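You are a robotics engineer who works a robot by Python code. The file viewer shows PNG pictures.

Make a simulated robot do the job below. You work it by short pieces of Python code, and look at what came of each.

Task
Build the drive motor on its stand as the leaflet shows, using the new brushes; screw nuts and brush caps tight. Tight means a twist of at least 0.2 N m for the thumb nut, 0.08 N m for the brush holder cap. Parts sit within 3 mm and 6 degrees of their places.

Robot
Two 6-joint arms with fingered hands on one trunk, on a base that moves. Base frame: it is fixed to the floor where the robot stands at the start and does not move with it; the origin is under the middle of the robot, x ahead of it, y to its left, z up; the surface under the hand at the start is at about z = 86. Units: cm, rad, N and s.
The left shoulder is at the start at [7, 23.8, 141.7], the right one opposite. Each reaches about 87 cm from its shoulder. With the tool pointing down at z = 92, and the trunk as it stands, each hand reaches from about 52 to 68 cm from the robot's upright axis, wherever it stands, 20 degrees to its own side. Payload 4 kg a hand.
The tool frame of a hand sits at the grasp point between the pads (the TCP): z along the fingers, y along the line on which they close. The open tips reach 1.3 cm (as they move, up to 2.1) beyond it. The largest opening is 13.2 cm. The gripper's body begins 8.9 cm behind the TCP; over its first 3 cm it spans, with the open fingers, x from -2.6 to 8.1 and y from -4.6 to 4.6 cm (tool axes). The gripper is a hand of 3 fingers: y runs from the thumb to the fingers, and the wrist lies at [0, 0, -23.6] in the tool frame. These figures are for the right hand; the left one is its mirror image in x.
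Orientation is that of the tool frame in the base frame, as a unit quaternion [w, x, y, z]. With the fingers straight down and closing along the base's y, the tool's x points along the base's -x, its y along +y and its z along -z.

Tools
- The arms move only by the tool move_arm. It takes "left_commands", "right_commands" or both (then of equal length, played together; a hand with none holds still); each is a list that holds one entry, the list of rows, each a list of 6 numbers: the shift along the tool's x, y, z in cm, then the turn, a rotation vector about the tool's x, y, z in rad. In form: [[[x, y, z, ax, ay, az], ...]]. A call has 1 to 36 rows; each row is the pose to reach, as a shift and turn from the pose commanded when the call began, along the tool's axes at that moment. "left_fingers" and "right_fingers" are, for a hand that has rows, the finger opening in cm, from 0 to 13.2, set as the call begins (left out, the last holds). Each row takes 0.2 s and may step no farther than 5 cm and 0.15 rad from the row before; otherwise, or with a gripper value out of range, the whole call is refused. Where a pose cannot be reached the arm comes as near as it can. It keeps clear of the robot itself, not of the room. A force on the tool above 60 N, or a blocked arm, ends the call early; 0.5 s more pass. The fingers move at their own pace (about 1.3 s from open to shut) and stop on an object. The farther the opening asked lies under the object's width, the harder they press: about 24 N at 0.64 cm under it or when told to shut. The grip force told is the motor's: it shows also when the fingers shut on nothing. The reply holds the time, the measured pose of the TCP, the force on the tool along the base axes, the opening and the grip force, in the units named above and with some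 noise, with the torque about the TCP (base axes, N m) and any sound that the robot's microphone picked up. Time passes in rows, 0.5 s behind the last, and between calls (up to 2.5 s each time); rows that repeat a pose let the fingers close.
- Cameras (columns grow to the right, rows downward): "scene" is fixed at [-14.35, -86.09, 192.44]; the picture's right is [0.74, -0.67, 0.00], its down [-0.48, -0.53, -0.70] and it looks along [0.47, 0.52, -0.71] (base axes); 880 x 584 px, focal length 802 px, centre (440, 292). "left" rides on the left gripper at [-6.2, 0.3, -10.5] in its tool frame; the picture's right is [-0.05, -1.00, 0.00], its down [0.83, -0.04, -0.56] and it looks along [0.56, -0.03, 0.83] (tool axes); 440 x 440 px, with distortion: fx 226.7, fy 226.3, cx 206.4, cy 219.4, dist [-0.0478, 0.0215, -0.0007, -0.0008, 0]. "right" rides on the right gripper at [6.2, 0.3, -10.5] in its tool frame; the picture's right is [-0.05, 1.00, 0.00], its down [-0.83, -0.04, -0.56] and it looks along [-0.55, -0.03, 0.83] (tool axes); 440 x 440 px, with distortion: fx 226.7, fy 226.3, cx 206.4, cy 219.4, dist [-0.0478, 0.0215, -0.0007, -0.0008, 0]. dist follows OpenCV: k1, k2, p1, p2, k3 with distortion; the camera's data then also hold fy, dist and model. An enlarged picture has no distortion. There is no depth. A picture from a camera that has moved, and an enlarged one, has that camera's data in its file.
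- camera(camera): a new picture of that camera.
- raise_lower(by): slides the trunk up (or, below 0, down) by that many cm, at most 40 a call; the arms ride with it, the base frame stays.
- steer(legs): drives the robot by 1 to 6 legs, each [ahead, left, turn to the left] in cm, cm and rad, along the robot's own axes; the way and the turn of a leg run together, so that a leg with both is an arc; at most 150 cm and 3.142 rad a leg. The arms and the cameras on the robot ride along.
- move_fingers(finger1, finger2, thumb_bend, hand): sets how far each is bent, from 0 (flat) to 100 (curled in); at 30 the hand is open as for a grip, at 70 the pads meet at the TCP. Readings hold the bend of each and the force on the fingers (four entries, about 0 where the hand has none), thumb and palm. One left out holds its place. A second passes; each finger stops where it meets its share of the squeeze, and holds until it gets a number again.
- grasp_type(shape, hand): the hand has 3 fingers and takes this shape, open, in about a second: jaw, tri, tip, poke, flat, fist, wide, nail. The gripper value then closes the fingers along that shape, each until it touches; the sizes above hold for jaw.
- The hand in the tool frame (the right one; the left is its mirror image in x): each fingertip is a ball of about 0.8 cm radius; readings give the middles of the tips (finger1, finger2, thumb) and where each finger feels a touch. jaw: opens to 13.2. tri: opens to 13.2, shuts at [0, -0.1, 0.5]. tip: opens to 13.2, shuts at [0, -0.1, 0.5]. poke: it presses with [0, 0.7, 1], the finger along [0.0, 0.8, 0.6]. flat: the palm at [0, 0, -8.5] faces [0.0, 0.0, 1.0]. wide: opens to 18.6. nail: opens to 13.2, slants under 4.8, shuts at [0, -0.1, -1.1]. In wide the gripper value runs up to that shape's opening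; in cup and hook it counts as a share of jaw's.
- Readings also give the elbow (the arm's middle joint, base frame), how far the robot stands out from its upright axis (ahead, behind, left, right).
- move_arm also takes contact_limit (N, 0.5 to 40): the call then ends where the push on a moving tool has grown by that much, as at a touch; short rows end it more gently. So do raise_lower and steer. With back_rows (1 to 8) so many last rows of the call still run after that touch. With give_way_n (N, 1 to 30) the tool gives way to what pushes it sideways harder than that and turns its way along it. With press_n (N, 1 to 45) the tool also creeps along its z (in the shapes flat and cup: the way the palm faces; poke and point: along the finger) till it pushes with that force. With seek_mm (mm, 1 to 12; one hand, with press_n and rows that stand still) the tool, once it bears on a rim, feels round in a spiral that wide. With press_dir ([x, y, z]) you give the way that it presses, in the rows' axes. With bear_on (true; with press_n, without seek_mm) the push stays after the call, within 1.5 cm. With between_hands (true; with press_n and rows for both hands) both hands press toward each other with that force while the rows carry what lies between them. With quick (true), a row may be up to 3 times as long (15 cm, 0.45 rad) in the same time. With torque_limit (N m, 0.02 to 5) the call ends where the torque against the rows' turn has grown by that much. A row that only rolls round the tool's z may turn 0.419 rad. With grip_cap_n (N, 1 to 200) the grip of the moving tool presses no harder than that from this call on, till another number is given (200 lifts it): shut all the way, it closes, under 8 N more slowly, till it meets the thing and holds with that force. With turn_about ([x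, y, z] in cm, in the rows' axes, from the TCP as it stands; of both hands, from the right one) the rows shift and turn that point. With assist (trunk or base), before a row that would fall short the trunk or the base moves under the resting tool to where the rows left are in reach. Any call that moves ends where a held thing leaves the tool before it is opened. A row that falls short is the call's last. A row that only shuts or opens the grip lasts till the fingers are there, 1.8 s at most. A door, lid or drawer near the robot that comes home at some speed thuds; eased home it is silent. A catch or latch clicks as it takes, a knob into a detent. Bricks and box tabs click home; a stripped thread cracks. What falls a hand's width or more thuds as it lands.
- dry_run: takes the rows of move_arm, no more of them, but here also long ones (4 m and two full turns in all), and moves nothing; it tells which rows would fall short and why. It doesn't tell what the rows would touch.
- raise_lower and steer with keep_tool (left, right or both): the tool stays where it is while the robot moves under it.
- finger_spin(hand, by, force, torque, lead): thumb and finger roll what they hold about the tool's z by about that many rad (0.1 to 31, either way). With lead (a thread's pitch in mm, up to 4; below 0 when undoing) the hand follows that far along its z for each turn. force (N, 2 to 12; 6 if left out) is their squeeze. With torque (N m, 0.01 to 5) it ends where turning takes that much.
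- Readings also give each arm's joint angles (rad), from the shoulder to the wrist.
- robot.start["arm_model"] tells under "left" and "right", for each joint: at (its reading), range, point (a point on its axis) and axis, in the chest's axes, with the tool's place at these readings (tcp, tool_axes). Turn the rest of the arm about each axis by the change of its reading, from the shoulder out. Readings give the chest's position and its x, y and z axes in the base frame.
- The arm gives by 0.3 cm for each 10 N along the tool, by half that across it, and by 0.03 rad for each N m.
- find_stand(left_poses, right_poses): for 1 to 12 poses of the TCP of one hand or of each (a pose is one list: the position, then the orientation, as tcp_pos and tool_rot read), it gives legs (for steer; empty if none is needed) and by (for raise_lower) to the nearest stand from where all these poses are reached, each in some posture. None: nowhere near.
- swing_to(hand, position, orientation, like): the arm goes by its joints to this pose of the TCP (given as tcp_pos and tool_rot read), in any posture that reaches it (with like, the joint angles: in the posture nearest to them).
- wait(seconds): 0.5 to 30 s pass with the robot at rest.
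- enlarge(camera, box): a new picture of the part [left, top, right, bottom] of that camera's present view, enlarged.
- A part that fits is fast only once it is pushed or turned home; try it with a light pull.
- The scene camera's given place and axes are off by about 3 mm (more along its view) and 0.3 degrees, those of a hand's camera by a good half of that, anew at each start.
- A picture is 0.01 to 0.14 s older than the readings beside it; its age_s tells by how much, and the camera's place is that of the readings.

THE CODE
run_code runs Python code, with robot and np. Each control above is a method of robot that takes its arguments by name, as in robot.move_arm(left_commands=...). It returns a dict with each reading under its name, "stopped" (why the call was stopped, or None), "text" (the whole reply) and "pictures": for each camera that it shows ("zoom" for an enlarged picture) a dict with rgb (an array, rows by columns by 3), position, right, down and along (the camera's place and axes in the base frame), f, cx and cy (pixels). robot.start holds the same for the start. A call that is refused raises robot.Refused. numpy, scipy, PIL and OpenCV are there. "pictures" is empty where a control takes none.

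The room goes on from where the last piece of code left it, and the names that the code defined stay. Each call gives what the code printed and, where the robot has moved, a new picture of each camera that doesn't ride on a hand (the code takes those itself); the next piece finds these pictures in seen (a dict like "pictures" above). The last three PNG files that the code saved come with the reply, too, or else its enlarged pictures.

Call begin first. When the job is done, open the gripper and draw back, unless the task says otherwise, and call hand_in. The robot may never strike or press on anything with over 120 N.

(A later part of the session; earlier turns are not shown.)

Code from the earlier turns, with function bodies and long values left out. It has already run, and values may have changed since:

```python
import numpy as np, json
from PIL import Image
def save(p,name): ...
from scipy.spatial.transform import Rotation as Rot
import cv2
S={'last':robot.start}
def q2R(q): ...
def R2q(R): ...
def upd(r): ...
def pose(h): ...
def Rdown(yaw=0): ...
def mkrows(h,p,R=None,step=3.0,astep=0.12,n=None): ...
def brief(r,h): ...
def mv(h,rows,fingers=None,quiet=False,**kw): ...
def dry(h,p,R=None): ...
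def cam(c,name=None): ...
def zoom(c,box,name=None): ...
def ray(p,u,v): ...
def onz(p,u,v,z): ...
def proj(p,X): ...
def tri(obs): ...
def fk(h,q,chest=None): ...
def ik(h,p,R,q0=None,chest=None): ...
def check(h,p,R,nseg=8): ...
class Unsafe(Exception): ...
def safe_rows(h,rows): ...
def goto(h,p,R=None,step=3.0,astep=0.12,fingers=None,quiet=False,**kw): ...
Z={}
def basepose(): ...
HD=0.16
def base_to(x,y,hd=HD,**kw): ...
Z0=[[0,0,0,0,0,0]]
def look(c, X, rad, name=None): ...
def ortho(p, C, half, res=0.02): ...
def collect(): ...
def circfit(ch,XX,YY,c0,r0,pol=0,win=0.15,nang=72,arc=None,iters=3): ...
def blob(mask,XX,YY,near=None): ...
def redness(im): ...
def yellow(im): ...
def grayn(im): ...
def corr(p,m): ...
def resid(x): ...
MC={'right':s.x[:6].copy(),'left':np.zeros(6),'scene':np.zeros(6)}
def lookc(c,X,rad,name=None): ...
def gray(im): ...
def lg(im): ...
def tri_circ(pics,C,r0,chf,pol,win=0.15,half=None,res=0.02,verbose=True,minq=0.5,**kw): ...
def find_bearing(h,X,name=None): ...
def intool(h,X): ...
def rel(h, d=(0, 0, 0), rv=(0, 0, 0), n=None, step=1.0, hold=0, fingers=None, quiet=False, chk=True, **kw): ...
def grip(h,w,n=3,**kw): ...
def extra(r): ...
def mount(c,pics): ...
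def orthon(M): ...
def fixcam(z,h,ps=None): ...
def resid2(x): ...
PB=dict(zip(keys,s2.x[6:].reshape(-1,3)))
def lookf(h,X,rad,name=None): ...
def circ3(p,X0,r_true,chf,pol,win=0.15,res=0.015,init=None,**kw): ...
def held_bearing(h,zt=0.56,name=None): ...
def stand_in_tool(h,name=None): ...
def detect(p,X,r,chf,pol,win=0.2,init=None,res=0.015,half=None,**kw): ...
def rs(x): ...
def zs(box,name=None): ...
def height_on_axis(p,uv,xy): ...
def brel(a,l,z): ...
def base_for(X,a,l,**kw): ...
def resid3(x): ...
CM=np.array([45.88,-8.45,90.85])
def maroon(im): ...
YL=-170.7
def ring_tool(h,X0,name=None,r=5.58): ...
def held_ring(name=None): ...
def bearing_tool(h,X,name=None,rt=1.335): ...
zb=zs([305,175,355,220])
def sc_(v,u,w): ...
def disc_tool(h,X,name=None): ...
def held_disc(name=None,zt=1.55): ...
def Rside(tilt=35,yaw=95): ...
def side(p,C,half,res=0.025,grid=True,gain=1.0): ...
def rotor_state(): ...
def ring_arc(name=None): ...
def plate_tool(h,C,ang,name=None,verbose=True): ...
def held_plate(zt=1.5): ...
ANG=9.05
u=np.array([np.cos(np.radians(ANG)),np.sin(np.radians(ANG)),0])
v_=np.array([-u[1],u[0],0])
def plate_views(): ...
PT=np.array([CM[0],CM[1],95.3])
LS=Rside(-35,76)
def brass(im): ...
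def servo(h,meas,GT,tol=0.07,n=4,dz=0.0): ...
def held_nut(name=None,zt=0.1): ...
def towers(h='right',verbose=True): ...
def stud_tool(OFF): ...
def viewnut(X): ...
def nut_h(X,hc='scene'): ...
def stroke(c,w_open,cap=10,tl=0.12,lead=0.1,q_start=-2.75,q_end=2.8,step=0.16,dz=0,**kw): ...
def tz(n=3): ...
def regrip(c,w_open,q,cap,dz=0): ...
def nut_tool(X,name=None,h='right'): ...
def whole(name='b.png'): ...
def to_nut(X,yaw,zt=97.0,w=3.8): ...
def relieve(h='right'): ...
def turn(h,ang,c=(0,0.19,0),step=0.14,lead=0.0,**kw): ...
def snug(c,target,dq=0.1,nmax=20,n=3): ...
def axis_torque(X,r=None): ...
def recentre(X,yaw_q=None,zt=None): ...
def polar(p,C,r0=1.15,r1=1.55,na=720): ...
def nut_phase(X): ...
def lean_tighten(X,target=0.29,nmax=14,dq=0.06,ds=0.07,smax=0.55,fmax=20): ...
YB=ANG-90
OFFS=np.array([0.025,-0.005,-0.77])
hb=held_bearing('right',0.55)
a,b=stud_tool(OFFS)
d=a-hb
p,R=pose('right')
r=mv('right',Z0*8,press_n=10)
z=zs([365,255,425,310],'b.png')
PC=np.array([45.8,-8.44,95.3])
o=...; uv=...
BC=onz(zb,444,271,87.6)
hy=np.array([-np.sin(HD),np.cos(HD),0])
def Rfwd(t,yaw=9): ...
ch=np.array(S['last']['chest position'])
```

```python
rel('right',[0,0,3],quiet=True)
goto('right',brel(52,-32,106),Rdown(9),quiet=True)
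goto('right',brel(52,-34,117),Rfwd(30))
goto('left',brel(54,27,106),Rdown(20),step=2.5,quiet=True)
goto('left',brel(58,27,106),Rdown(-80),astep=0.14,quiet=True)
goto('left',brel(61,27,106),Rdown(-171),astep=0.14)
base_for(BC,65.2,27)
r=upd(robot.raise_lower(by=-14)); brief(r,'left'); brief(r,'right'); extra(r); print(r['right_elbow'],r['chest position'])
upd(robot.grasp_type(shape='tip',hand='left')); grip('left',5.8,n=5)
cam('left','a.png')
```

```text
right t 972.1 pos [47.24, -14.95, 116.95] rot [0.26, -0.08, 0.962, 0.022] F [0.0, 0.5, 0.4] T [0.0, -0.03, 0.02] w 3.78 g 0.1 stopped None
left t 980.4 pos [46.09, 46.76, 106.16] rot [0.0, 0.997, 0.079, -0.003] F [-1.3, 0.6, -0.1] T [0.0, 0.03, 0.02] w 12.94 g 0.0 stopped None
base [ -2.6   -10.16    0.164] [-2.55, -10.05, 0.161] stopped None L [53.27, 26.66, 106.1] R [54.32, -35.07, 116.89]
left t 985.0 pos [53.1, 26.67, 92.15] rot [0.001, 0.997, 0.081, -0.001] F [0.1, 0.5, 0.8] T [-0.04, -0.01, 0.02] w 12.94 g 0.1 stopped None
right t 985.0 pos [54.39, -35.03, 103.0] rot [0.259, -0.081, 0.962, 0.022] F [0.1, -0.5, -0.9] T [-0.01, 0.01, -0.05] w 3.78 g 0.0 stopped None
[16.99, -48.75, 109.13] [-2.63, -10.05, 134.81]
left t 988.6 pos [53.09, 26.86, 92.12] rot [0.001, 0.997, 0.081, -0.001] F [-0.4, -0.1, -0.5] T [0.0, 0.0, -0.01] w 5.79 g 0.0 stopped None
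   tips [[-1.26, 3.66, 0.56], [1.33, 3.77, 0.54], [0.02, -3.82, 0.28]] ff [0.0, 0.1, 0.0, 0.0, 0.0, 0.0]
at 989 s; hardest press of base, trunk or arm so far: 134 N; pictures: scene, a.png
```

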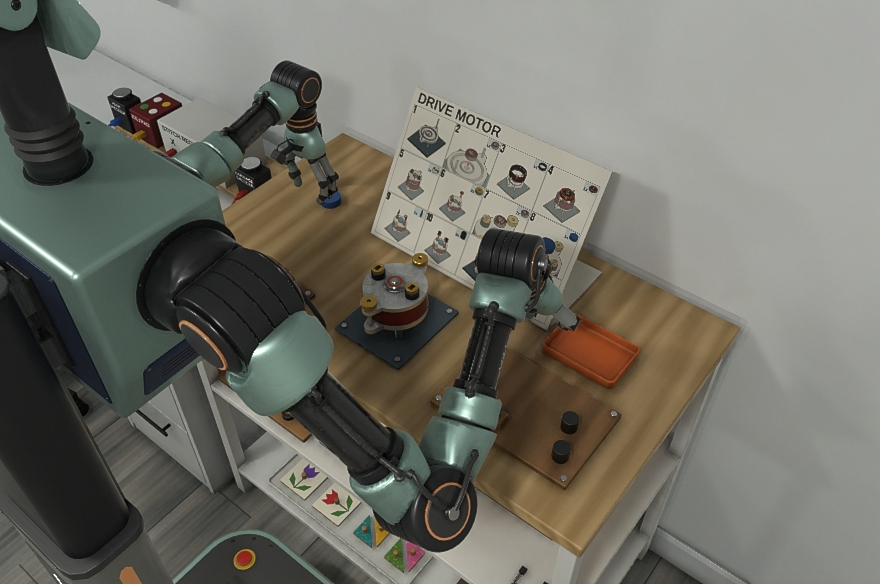

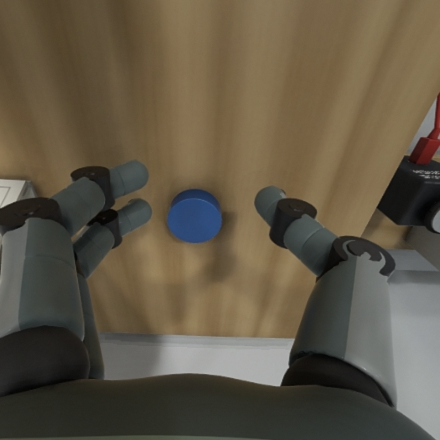

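```python
def blue(im): im=im.astype(float); return (im[...,2]-im[...,0])/(im.sum(2)+10)
def blue_tool(X,name=None,h='left'):
    z=lookf(h,X,3.4,name); im,XX,YY=ortho(z,X,3.2,0.015); p,R=pose(h)
    v=(X-z['position'])[:2]; far=np.degrees(np.arctan2(v[1],v[0]))
    b=blob(blue(im)>0.12,XX,YY); c0=b[0]+0.3*v/np.linalg.norm(v)
    o=circfit(blue(im),XX,YY,c0,2.2,-1,0.45,arc=(far-100,far+100),nang=100); c=np.r_[o[0],X[2]]; c3=z['position']+(c-z['position'])*2.2/o[1]
    print('blue',c,intool(h,c),'by size',intool(h,c3),'r %.3f q %.2f'%o[1:]); return intool(h,c),intool(h,c3)
GT=np.array([0,0.1,0])
a,b=blue_tool(BC); p,R=pose('left'); X=p+R@a
goto('left',X-Rdown(YL)@GT+[0,0,3],Rdown(YL),step=1.0)
servo('left',lambda:blue_tool(BC),GT)
p,R=pose('left'); r=rel('left',[0,0,88.3-p[2]],step=0.25,contact_limit=2.5)
servo('left',lambda:blue_tool(BC),GT)
r=rel('left',[0,0,-1.2],step=0.08,contact_limit=2.5); print(r.get('left_touch'))
blue_tool(BC,'a.png')
```

```text
blue [57.451 27.005 87.6  ] [4.337 0.552 4.512] by size [4.358 0.553 4.542] r 2.196 q 1.00
left t 990.2 pos [57.42, 26.86, 90.63] rot [0.001, 0.997, 0.081, -0.001] F [-0.1, -0.2, 0.4] T [0.03, 0.02, 0.03] w 5.79 g 0.0 stopped None
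blue [57.468 26.828 87.6  ] [0.049 0.034 3.03 ] by size [0.052 0.034 3.038] r 2.199 q 1.00
blue [57.558 26.863 87.6  ] [-0.027  0.128  3.06 ] by size [-0.013  0.128  3.093] r 2.195 q 1.00
left t 993.6 pos [57.67, 27.12, 88.25] rot [0.001, 0.997, 0.081, -0.002] F [-0.1, 0.5, -0.1] T [-0.03, -0.02, -0.01] w 5.79 g 0.1 stopped None
blue [57.639 26.933 87.6  ] [-0.058  0.179  0.651] by size [-0.06   0.179  0.647] r 2.201 q 1.00
blue [57.365 26.801 87.6  ] [0.001 0.16  0.55 ] by size [0.028 0.16  0.6  ] r 2.190 q 1.00
left t 997.5 pos [57.5, 27.01, 87.43] rot [0.0, 0.997, 0.08, 0.0] F [-0.1, 0.5, 0.8] T [-0.05, -0.02, -0.03] w 5.78 g 0.1 stopped stopped in row 15 (left hand): the force on the tool changed by as much as was asked; the commanded pose now lies on the row's line, as far along as the tool got
   | stopped in row 15 (left hand): the force on the tool changed by as much as was asked; the commanded pose now lies on the row's line, as far along as the tool got
[None, [1.21, 3.74, 1.35], None]
blue [57.462 26.939 87.6  ] [-0.049  0.064 -0.17 ] by size [-0.042  0.064 -0.159] r 2.198 q 1.00
at 997 s; hardest press of base, trunk or arm so far: 134 N; pictures: scene, a.png
```

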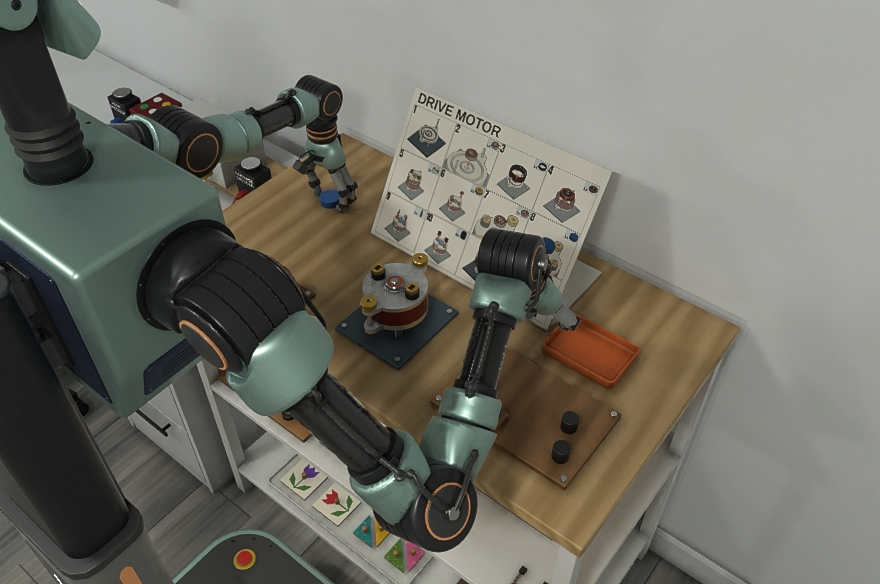

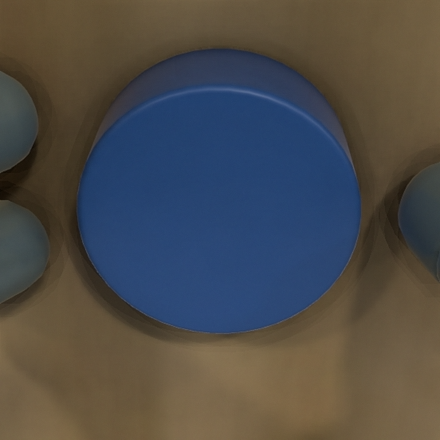

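```python
rel('left',[0,0,0.25],quiet=True)
r=grip('left',0,n=4,grip_cap_n=8); print(r.get('left_touch'))
r=rel('left',[0,0,4.5],step=0.6); print(r['left_fingertips'],r['left_finger forces'])
def held_blue(name=None):
    p,R=pose('left'); return blue_tool(p+R@np.array([0,0.1,0.05]),name)
held_blue()
goto('left',brel(60,27,92),Rdown(YL),step=1.5,quiet=True)
r=upd(robot.raise_lower(by=14)); brief(r,'left'); extra(r)
goto('left',brel(54,27,104),Rdown(YB),step=1.5,astep=0.1,quiet=True)
goto('right',brel(52,-32,106),Rdown(9),quiet=True)
upd(robot.grasp_type(shape='jaw',hand='right')); mv('right',Z0,13.2,quiet=True)
base_for(CM,53,27)
goto('right',brel(52,-16,102),Rside(35,85),step=2.5,quiet=True)
a,b=held_blue(); hb=(a+b)/2; hb[2]=0
goto('left',np.r_[(PC-Rdown(YB)@hb)[:2],100.3],Rdown(YB),step=0.8); upd(robot.wait(seconds=0.5))
towers('left'); cam('left','a.png')
def wholeR(name='b.png',zc=4):
    zq=lookf('right',CM+[0,0,zc],10); im,e=side(zq,CM+[0,0,zc],8.7,0.015,gain=1.5); Image.fromarray(im[150:850]).save(name)
wholeR()
```

```text
left t 1000.0 pos [57.59, 26.92, 87.6] rot [0.0, 0.997, 0.08, -0.001] F [-0.3, -0.8, 0.8] T [0.0, -0.01, 0.02] w 3.76 g 6.3 stopped None
   tips [[-1.25, 2.73, 0.59], [1.19, 2.77, 0.47], [0.05, -2.67, 0.33]] ff [1.7, 2.8, 0.0, 0.0, 4.8, 0.1]
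[[-0.85, 2.06, 0.49], [0.83, 2.18, 0.46], [0.01, -2.05, 0.3]]
left t 1001.9 pos [57.39, 27.03, 92.25] rot [0.0, 0.997, 0.08, -0.001] F [0.0, -0.1, 0.6] T [-0.02, 0.02, 0.0] w 3.76 g 5.5 stopped None
[[-1.25, 2.73, 0.59], [1.19, 2.77, 0.47], [0.05, -2.67, 0.33]] [1.9, 2.8, 0.0, 0.1, 4.8, 0.0]
blue [57.464 26.839 92.2  ] [0.042 0.2   0.05 ] by size [0.042 0.2   0.05 ] r 2.200 q 0.91
left t 1006.2 pos [52.19, 26.41, 105.86] rot [-0.001, 0.997, 0.08, 0.0] F [1.2, -0.4, -0.2] T [0.0, 0.01, 0.02] w 3.76 g 6.1 stopped None
base [ -2.23  -44.15    0.156] [-2.57, -43.97, 0.156] stopped None L [46.94, -9.31, 104.11] R [53.97, -67.8, 106.17]
blue [ 47.159  -9.032 103.93 ] [0.1   0.196 0.05 ] by size [0.115 0.196 0.076] r 2.195 q 0.89
left t 1020.3 pos [45.53, -8.62, 100.34] rot [0.001, 0.648, 0.761, 0.0] F [0.7, -0.2, -0.7] T [-0.02, 0.01, 0.01] w 3.73 g 6.7 stopped None
tower [45.224 -4.772 97.27 ] [3.8   0.319 3.085] 1.072 0.38
tower [ 46.476 -12.292  97.27 ] [-3.824  0.356  3.096] 1.065 1.00
at 1021 s; hardest press of base, trunk or arm so far: 134 N; pictures: scene, a.png, b.png
```

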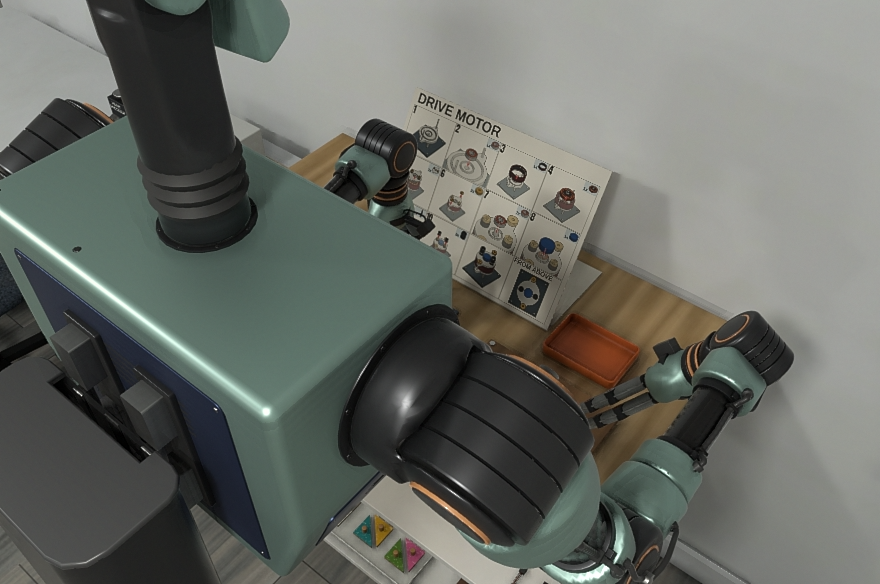

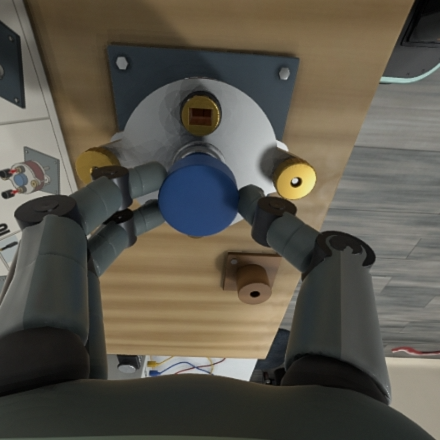

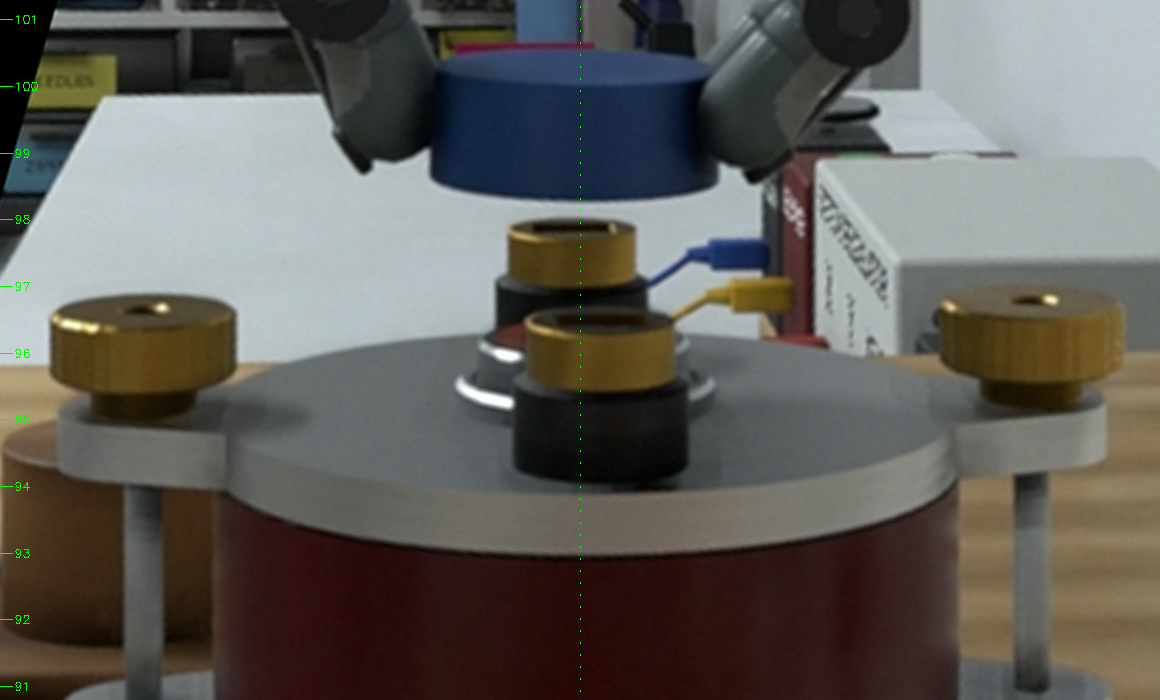

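```python
def blue_bottom():
    p,R=pose('left'); X=p+R@np.array([0.05,0.2,1.65]); z=lookf('left',X,3.4); im,XX,YY=ortho(z,X,3.2,0.015)
    v=(z['position']-X)[:2]; near=np.degrees(np.arctan2(v[1],v[0]))
    o=circfit(blue(im),XX,YY,X,2.2,-1,0.3,arc=(near-65,near+65),nang=80); c=np.r_[o[0],X[2]]; a=intool('left',c)
    print('bottom',a,o[1:],'near edge x',a[0]-o[1]); return a,o[1]
def centre_left():
    X=PT-3.8*v_+[0,0,1.97]; z=lookf('left',X,2.0); c,c3,r,q=circ3(z,X,1.055,yellow,-1,0.3,res=0.01)
    a=intool('left',c+3.8*v_); b=intool('left',c3+3.8*v_); print('centre',a,b,r,q); return a,b
a,rb=blue_bottom(); hb=np.array([a[0]-rb+2.2,a[1],0]); print(hb)
a,b=centre_left(); p,R=pose('left'); d=a-hb; rel('left',R@np.array([d[0],d[1],0])+[0,0,-0.5])
r=rel('left',[0,0,-1.4],step=0.2,contact_limit=2)
servo('left',centre_left,hb,tol=0.045)
held_blue('a.png'); blue_bottom(); wholeR()
```

```text
bottom [0.043 0.205 1.65 ] (np.float64(2.1855082202329474), 0.8235294117647058) near edge x -2.1427392453874377
[0.057 0.205 0.   ]
centre [-0.024  0.364  3.091] [-0.045  0.362  2.966] 1.0646610509480208 1.0
left t 1022.0 pos [45.66, -8.81, 99.98] rot [0.002, 0.648, 0.761, 0.0] F [-0.1, -0.5, -1.6] T [0.0, 0.01, -0.03] w 3.73 g 7.1 stopped None
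left t 1023.9 pos [45.78, -8.82, 98.43] rot [0.001, 0.648, 0.761, 0.0] F [-0.5, 0.2, -0.5] T [-0.01, 0.02, 0.0] w 3.73 g 6.6 stopped None
centre [0.229 0.195 1.16 ] [0.199 0.194 1.017] 1.0679489077855882 0.9861111111111112
centre [0.044 0.178 1.11 ] [0.049 0.178 1.139] 1.052373011181114 1.0
blue [45.945 -8.5   98.33 ] [0.097 0.213 0.05 ] by size [0.119 0.214 0.087] r 2.192 q 0.87
bottom [0.064 0.201 1.65 ] (np.float64(2.1982002448363906), 0.9240506329113924) near edge x -2.134279615005872
at 1025 s; hardest press of base, trunk or arm so far: 134 N; pictures: scene, a.png, b.png
```

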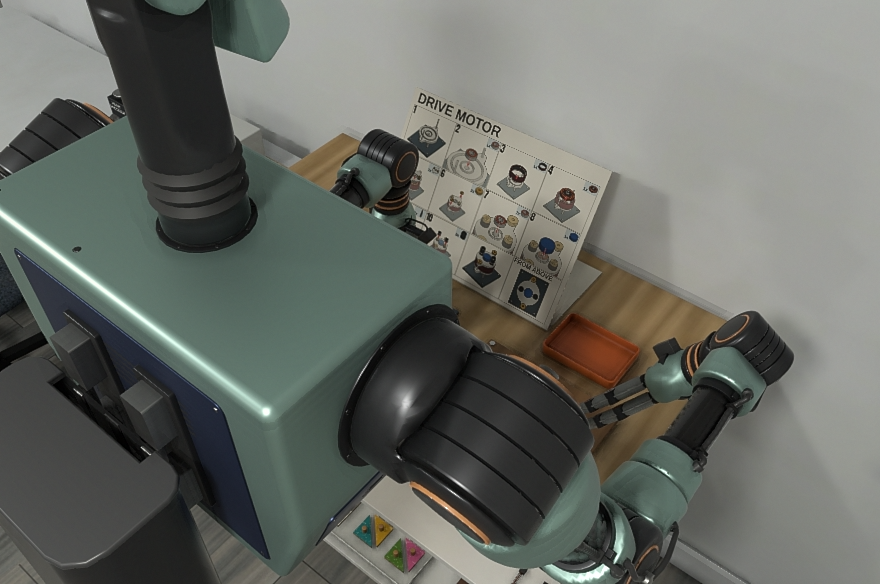

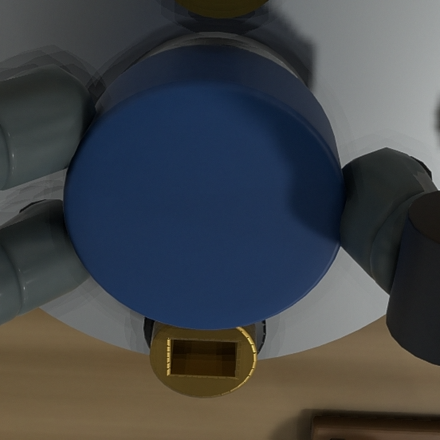

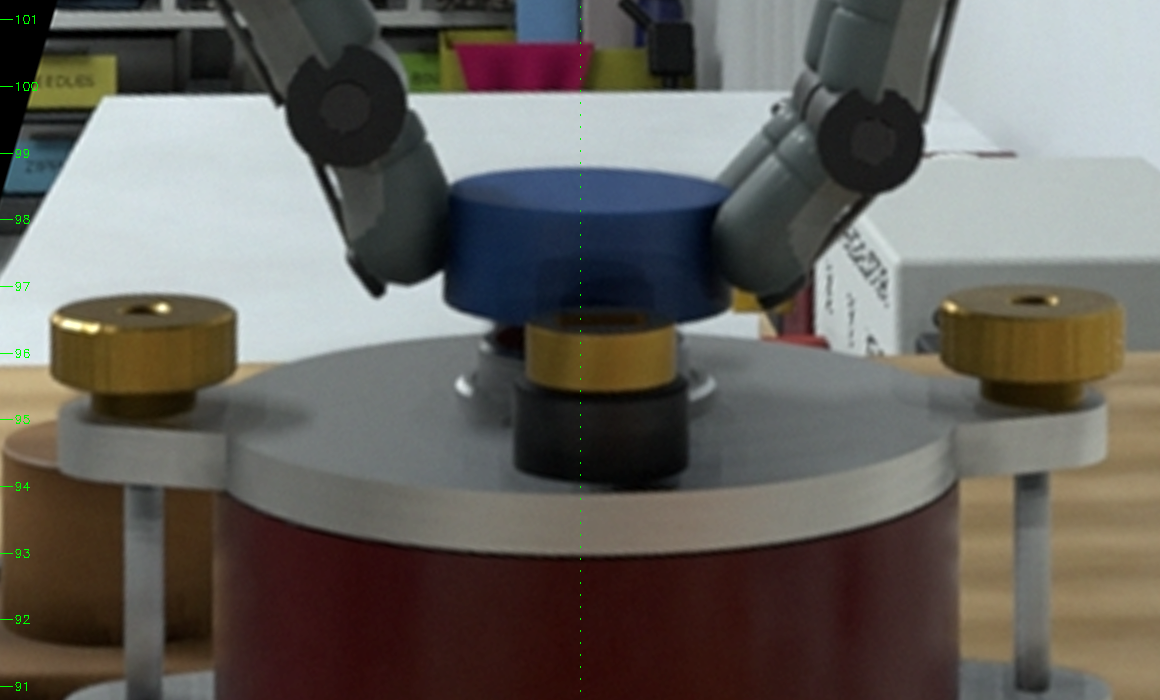

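```python
r=rel('left',[0,0,-1.8],step=0.08,contact_limit=3); print(r.get('left_touch'))
centre_left(); held_blue('a.png'); blue_bottom(); wholeR()
```

```text
left t 1029.7 pos [45.74, -8.69, 96.85] rot [0.002, 0.648, 0.761, 0.001] F [0.2, 0.0, 1.6] T [-0.02, -0.02, 0.01] w 3.72 g 8.1 stopped stopped in row 23 (left hand): the force on the tool changed by as much as was asked; the commanded pose now lies on the row's line, as far along as the tool got
   | stopped in row 23 (left hand): the force on the tool changed by as much as was asked; the commanded pose now lies on the row's line, as far along as the tool got
[[-0.94, 2.01, 0.44], [0.94, 2.06, 0.45], [-0.01, -2.09, 0.33]]
centre [ 0.066  0.138 -0.42 ] [ 0.053  0.138 -0.479] 1.0611910025647617 0.9027777777777778
blue [45.873 -8.493 96.8  ] [0.173 0.162 0.05 ] by size [0.231 0.162 0.149] r 2.180 q 0.72
bottom [0.087 0.16  1.65 ] (np.float64(2.2692045139539254), 0.4461538461538462) near edge x -2.18188333560673
at 1030 s; hardest press of base, trunk or arm so far: 134 N; pictures: scene, a.png, b.png
```

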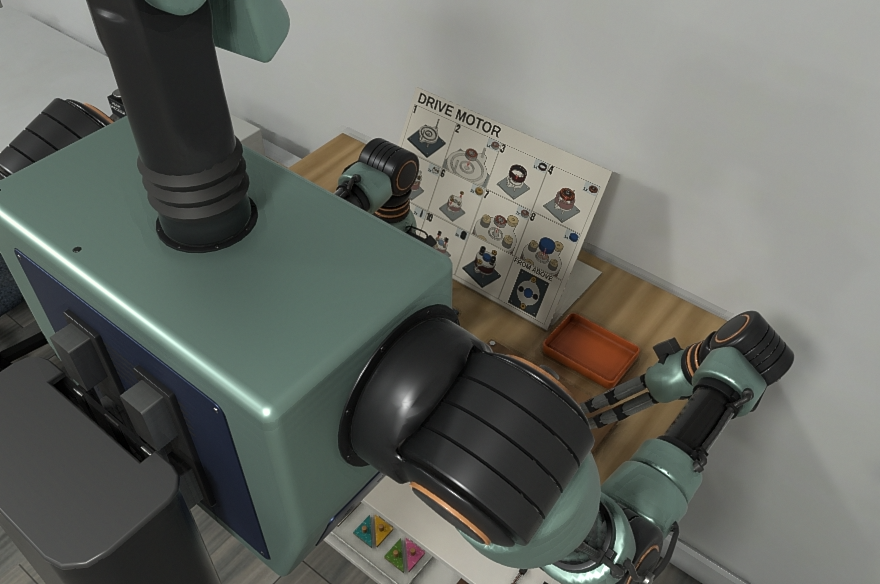

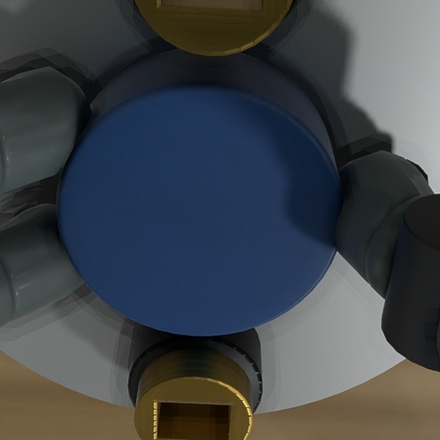

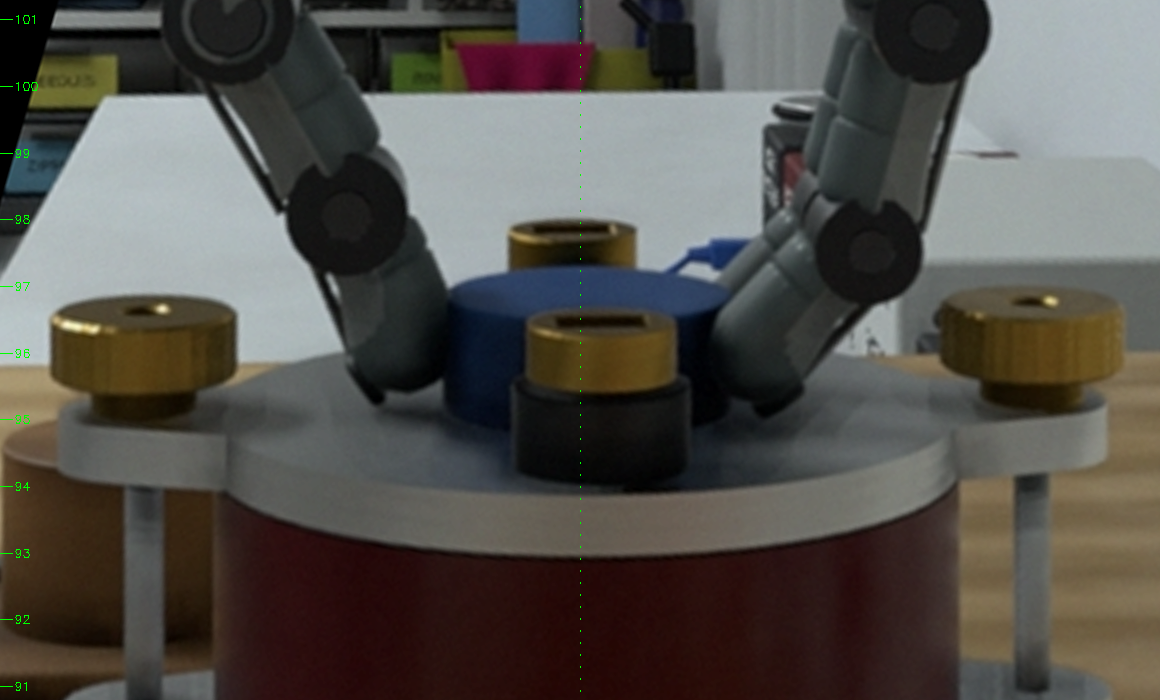

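```python
grip('left',5.6); rel('left',[0,0,2.5],step=0.6,quiet=True)
BT=np.array([PC[0],PC[1],96.85]); blue_tool(BT)
grip('left',0.6,n=5)
a,b=centre_left(); p,R=pose('left'); rel('left',R@np.array([a[0],a[1],0]),quiet=True)
r=rel('left',[0,0,-1.5],step=0.1,contact_limit=4); print(r.get('left_touch'))
r=mv('left',Z0*10,press_n=20); print(r.get('left_touch'),r['left_finger forces'])
rel('left',[0,0,3.5],step=0.6); grip('left',8)
blue_tool(BT,'a.png'); centre_left(); wholeR()
```

```text
left t 1031.3 pos [45.59, -8.7, 96.99] rot [0.001, 0.648, 0.761, 0.0] F [0.1, 0.3, 0.1] T [-0.02, 0.02, 0.0] w 5.53 g 0.2 stopped None
   | heard: snap
   tips [[-1.17, 3.61, 0.52], [1.2, 3.49, 0.51], [-0.01, -3.67, 0.38]] ff [0.1, 0.0, 0.1, 0.0, 0.0, 0.0]
blue [45.854 -8.629 96.85 ] [0.067 0.113 2.43 ] by size [0.084 0.113 2.466] r 2.194 q 0.77
left t 1035.1 pos [45.75, -8.72, 99.25] rot [0.001, 0.648, 0.761, 0.0] F [1.1, -0.7, 0.4] T [0.01, -0.01, -0.01] w 0.66 g 0.1 stopped None
   tips [[-1.18, 1.05, 0.47], [1.24, 1.14, 0.4], [0.06, -1.09, 0.38]] ff [0.1, 0.0, 0.1, 0.1, 0.1, 0.1]
centre [0.068 0.162 1.98 ] [0.06  0.162 1.935] 1.0588258985898367 1.0
left t 1038.6 pos [45.81, -8.66, 98.4] rot [0.001, 0.648, 0.761, 0.0] F [0.4, 0.1, 1.1] T [-0.01, 0.02, 0.01] w 0.67 g 0.0 stopped stopped in row 12 (left hand): the force on the tool changed by as much as was asked; the commanded pose now lies on the row's line, as far along as the tool got
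   | stopped in row 12 (left hand): the force on the tool changed by as much as was asked; the commanded pose now lies on the row's line, as far along as the tool got
[None, None, [0.05, -1.35, 1.43]]
left t 1040.7 pos [45.83, -8.67, 98.38] rot [0.0, 0.648, 0.761, 0.001] F [-4.6, 1.1, 20.1] T [-0.01, 0.22, 0.0] w 0.65 g 0.0 stopped None
[[-1.2, 0.86, 1.49], [1.12, 0.92, 1.32], [-0.08, -1.35, 1.39]] [2.1, 1.1, 0.0, 0.0, 16.5, 0.0]
left t 1042.4 pos [45.76, -8.8, 100.9] rot [0.002, 0.648, 0.761, 0.001] F [0.3, 0.1, -0.2] T [-0.01, 0.0, -0.02] w 0.63 g 0.1 stopped None
left t 1043.9 pos [45.76, -8.81, 100.85] rot [0.001, 0.648, 0.761, 0.0] F [0.0, -0.5, 0.2] T [0.05, 0.02, 0.03] w 7.81 g 0.1 stopped None
   tips [[-1.25, 4.86, 0.49], [1.15, 4.72, 0.5], [-0.04, -4.94, 0.44]] ff [0.0, 0.0, 0.0, 0.1, 0.1, 0.0]
blue [45.784 -8.632 96.85 ] [0.178 0.047 4.   ] by size [0.186 0.047 4.017] r 2.197 q 0.81
centre [0.171 0.084 3.58 ] [0.147 0.085 3.44 ] 1.0654909427252384 0.9583333333333334
at 1044 s; hardest press of base, trunk or arm so far: 134 N; pictures: scene, a.png, b.png
```

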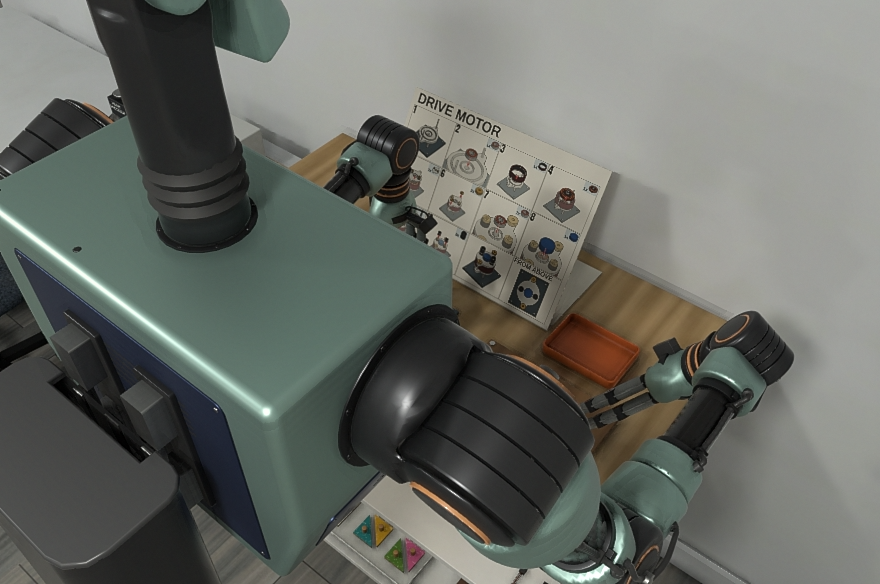

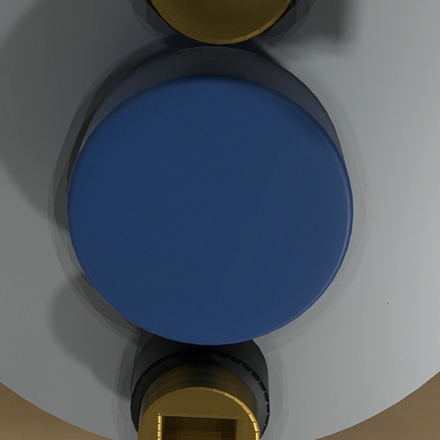

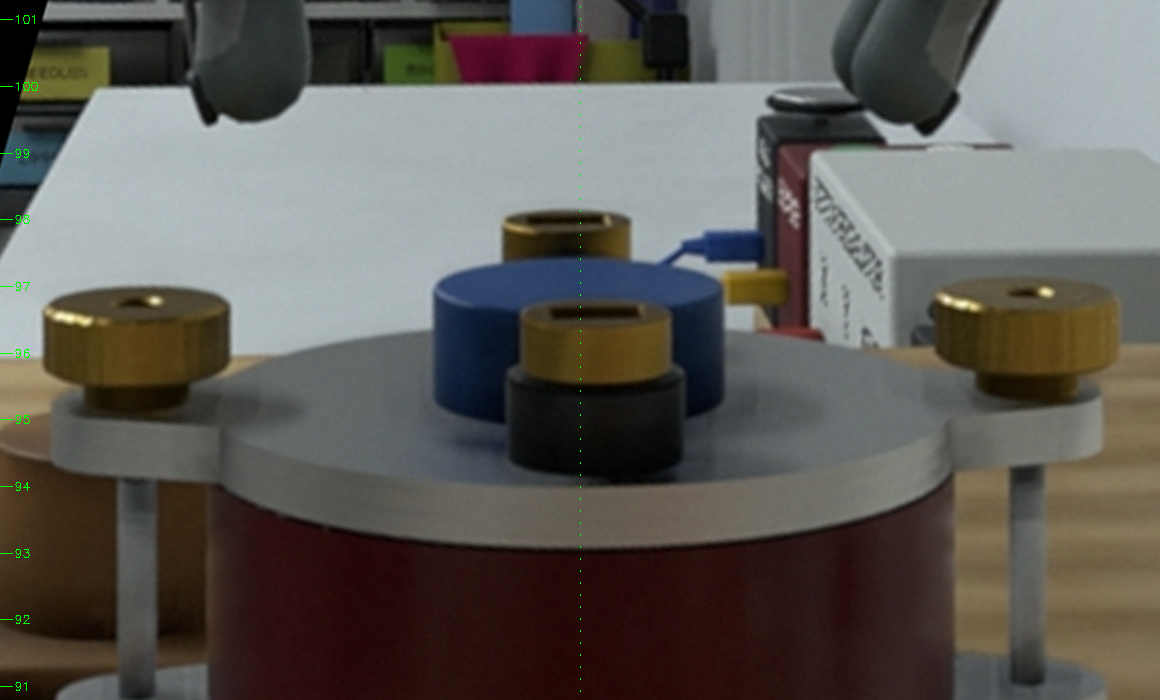

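```python
goto('left',brel(53,27,106),Rdown(-20),astep=0.14,quiet=True)
upd(robot.grasp_type(shape='jaw',hand='left')); mv('left',Z0,13.2,quiet=True)
goto('left',brel(52,27,106),Rdown(40),astep=0.14,quiet=True)
goto('left',brel(52,16,106),LS,step=2.5,quiet=True)
goto('right',brel(50,-32,104),Rdown(9),step=2.5,quiet=True)
BR1=PB['br1'].copy(); BR2=PB['br2'].copy(); BM=(BR1+BR2)/2
base_for(BM,50,-28)
upd(robot.wait(seconds=1))
zq=lookf('left',BM+[0,0,-2],6); im,e=side(zq,BM+[0,0,-2],5,0.012,gain=1.4); Image.fromarray(im).save('a.png')
ims=[]
for P,yaw in [([BM[0]+9,BM[1],96],9),([BM[0]-3,BM[1],96],-171)]:
    if yaw<-100: goto('right',[P[0]+5,P[1],99],Rdown(-80),astep=0.14,quiet=True); goto('right',[P[0],P[1],99],Rdown(yaw),astep=0.14,quiet=True)
    goto('right',[P[0],P[1],99],Rdown(yaw),astep=0.14,quiet=True); upd(robot.wait(seconds=0.5))
    ims.append(np.hstack([cv2.resize(lookf('right',B+[0,0,-2],3)['rgb'],(440,440)) for B in (BR1,BR2)]))
Image.fromarray(np.clip(1.5*np.vstack(ims),0,255).astype(np.uint8)).save('b.png')
```

```text
base [-10.78  -13.04    0.152] [-11.06, -13.09, 0.155] stopped None L [38.37, 10.36, 105.99] R [43.58, -37.19, 103.88]
at 1067 s; hardest press of base, trunk or arm so far: 134 N; pictures: scene, a.png, b.png
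```

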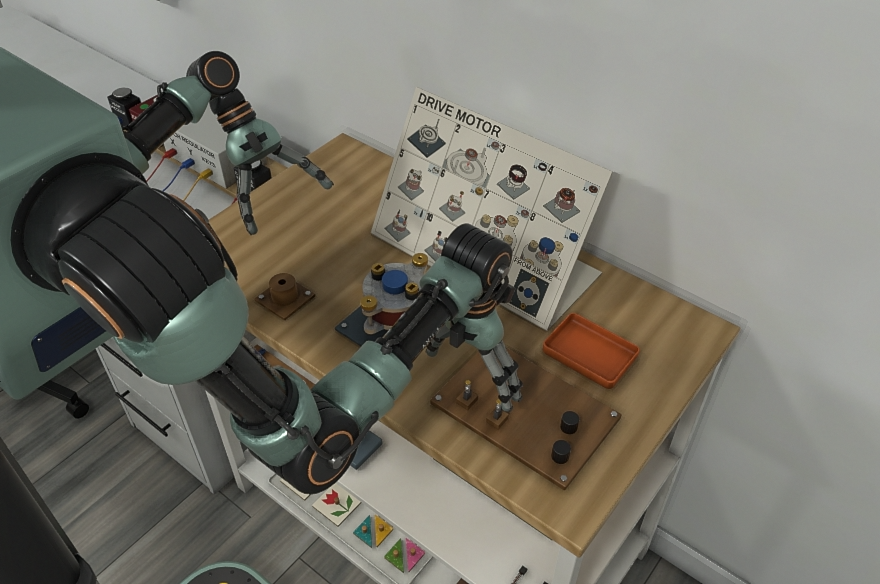

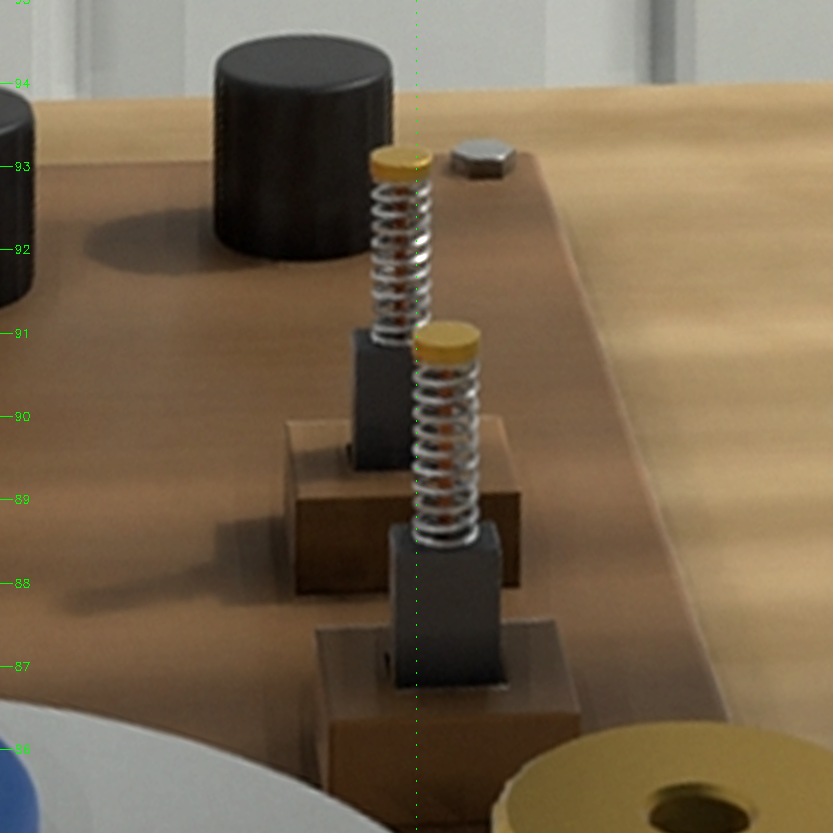

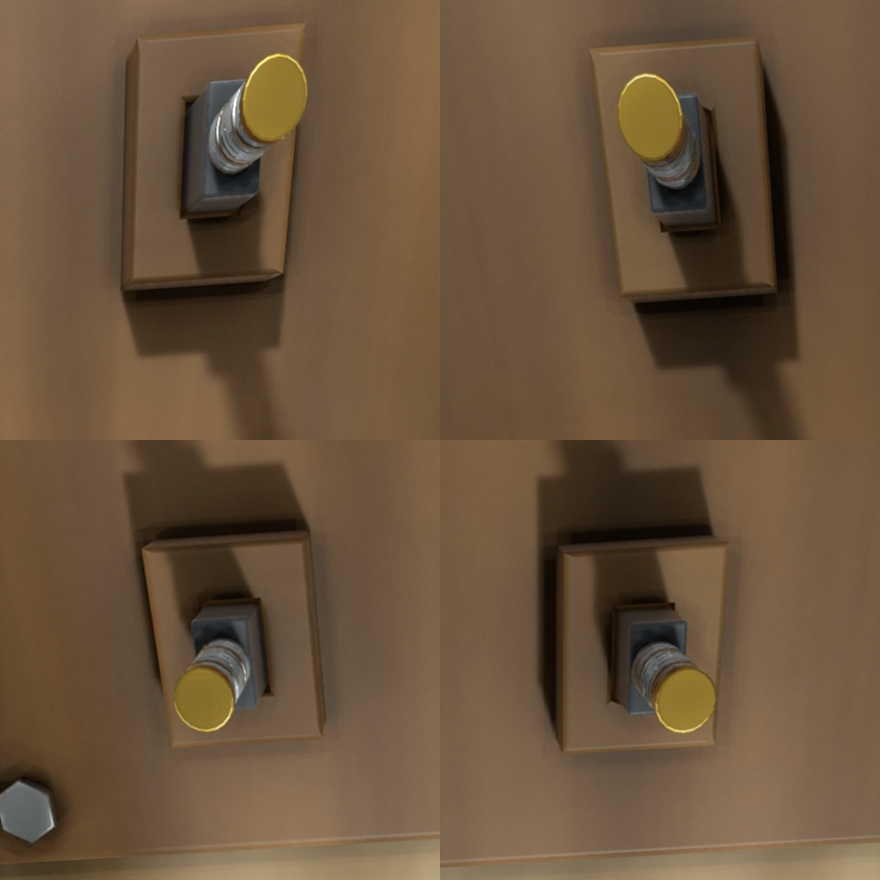

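```python
goto('right',[BR1[0],BR1[1],98],Rdown(-80),astep=0.14,quiet=True)
goto('right',[BR1[0],BR1[1],96],Rdown(ANG),astep=0.14,quiet=True)
upd(robot.grasp_type(shape='tip',hand='right')); grip('right',2.2,n=6)
def disc_top(X,name=None,h='right'):
    z=lookf(h,X,1.5,name); c,c3,r,q=circ3(z,X,0.40,yellow,-1,0.12,res=0.006,init=lambda im:yellow(im)>0.17)
    print('brush disc',c,intool(h,c),'r %.3f q %.2f'%(r,q)); return intool(h,c),intool(h,c)
BR1[2]=92.0; BR2[2]=92.0
GT=np.array([0,0.1,0])
goto('right',BR1-Rdown(ANG)@GT+[0,0,1.8],Rdown(ANG),step=1.0,quiet=True); upd(robot.wait(seconds=0.5))
servo('right',lambda:disc_top(BR1),GT,tol=0.06)
p,R=pose('right'); r=rel('right',[0,0,90.5-p[2]],step=0.25,contact_limit=2)
servo('right',lambda:disc_top(BR1),GT,tol=0.05)
def viewbrush(X,half=3.0):
    zq=lookf('left',X,half+1.5); im,e=side(zq,X,half,0.008,gain=1.5); Image.fromarray(im).save('b.png')
    uv=proj(corr(Z['full'],MC['scene']),X); zs([uv[0]-25,uv[1]-25,uv[0]+25,uv[1]+25],'c.png'); 
    z=lookf('right',X,3.0); Image.fromarray(np.clip(1.6*cv2.resize(z['rgb'],(660,660),interpolation=cv2.INTER_CUBIC),0,255).astype(np.uint8)).save('a.png'); return z,zq
viewbrush(BR1-[0,0,2])
```

```text
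right t 1076.3 pos [42.55, -30.27, 95.75] rot [0.003, -0.079, 0.997, 0.004] F [0.7, 0.4, 0.3] T [-0.03, -0.02, 0.0] w 2.04 g 0.1 stopped None
   tips [[1.2, 1.81, 0.53], [-1.2, 1.92, 0.59], [0.0, -2.03, 0.35]] ff [0.0, 0.0, 0.0, 0.0, 0.0, 0.0]
brush disc [ 42.404 -30.362  92.   ] [-0.03   0.102  1.88 ] r 0.410 q 0.94
right t 1081.1 pos [42.43, -30.55, 90.51] rot [0.0, -0.078, 0.997, -0.002] F [-1.0, -0.1, -0.1] T [-0.02, 0.04, 0.0] w 2.05 g 0.0 stopped None
brush disc [ 42.304 -30.319  92.   ] [ 0.089  0.241 -1.491] r 0.415 q 0.79
brush disc [ 42.25  -30.246  92.   ] [ 0.058  0.078 -1.58 ] r 0.414 q 0.78
brush disc [ 42.238 -30.267  92.   ] [ 0.094  0.052 -1.58 ] r 0.414 q 0.81
brush disc [ 42.379 -30.389  92.   ] [-0.132  0.076 -1.42 ] r 0.422 q 0.79
at 1083 s; hardest press of base, trunk or arm so far: 134 N; pictures: scene, b.png, c.png, a.png
```

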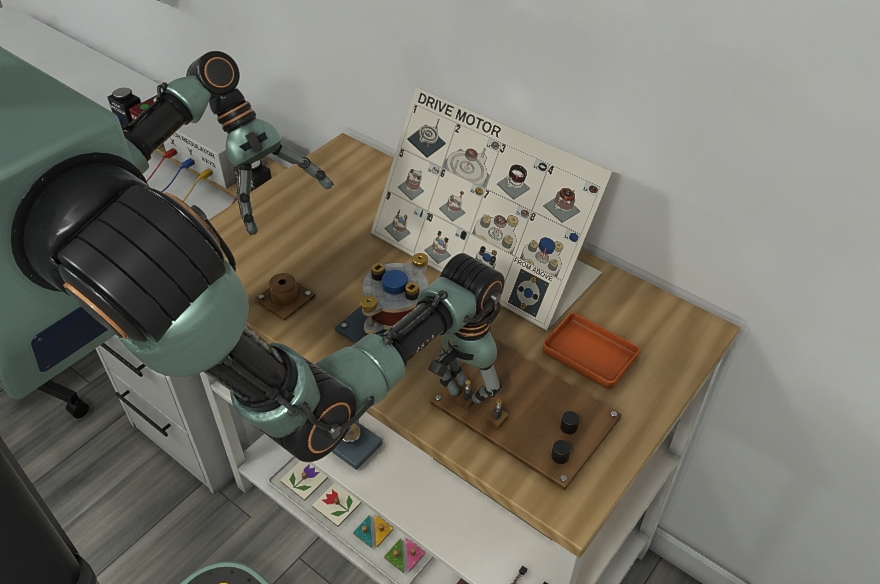

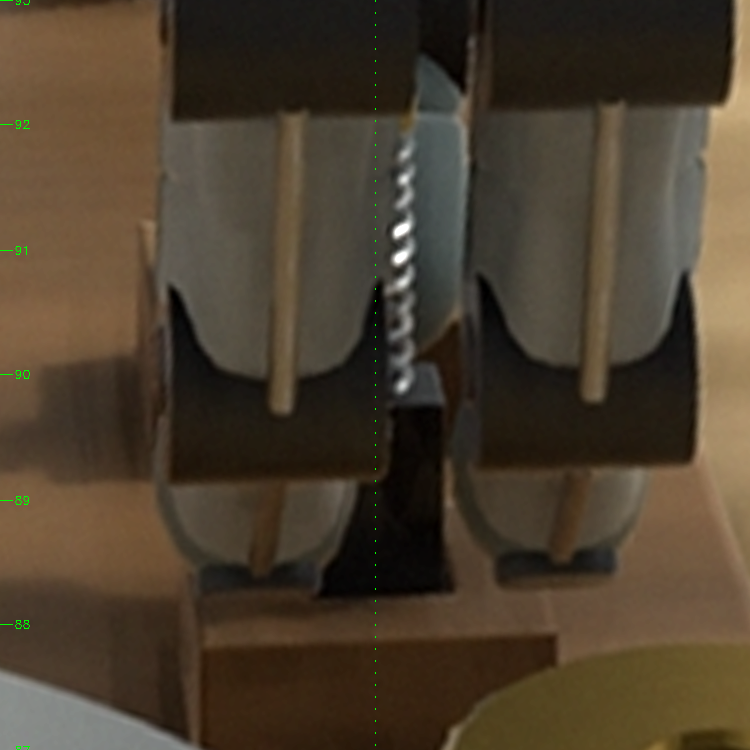

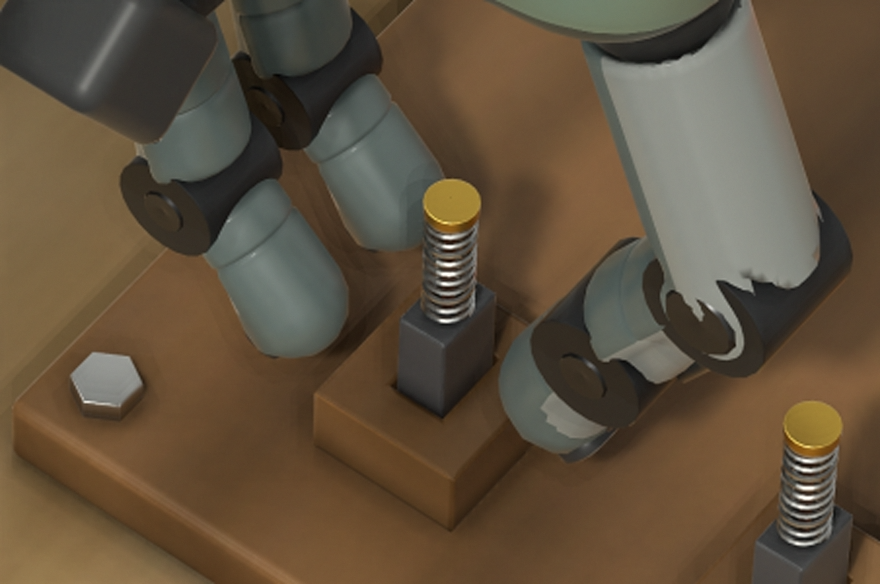

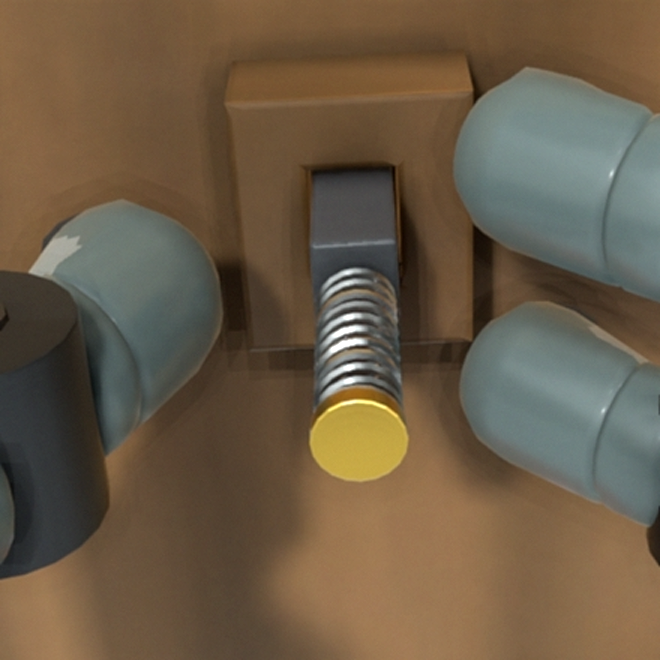

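```python
rel('right',0.08*u,quiet=True)
r=rel('right',[0,0,-1.0],step=0.08,contact_limit=2); print(r.get('right_touch'))
rel('right',[0,0,0.12],quiet=True)
disc_top(BR1); viewbrush(BR1-[0,0,2])
```

```text
right t 1085.9 pos [42.36, -30.51, 89.56] rot [0.0, -0.078, 0.997, -0.002] F [-0.9, 0.1, 0.5] T [0.0, -0.06, 0.02] w 2.05 g 0.1 stopped None
None
brush disc [ 42.263 -30.378  92.   ] [ 0.086  0.138 -2.431] r 0.420 q 0.79
at 1086 s; hardest press of base, trunk or arm so far: 134 N; pictures: scene, b.png, c.png, a.png
```

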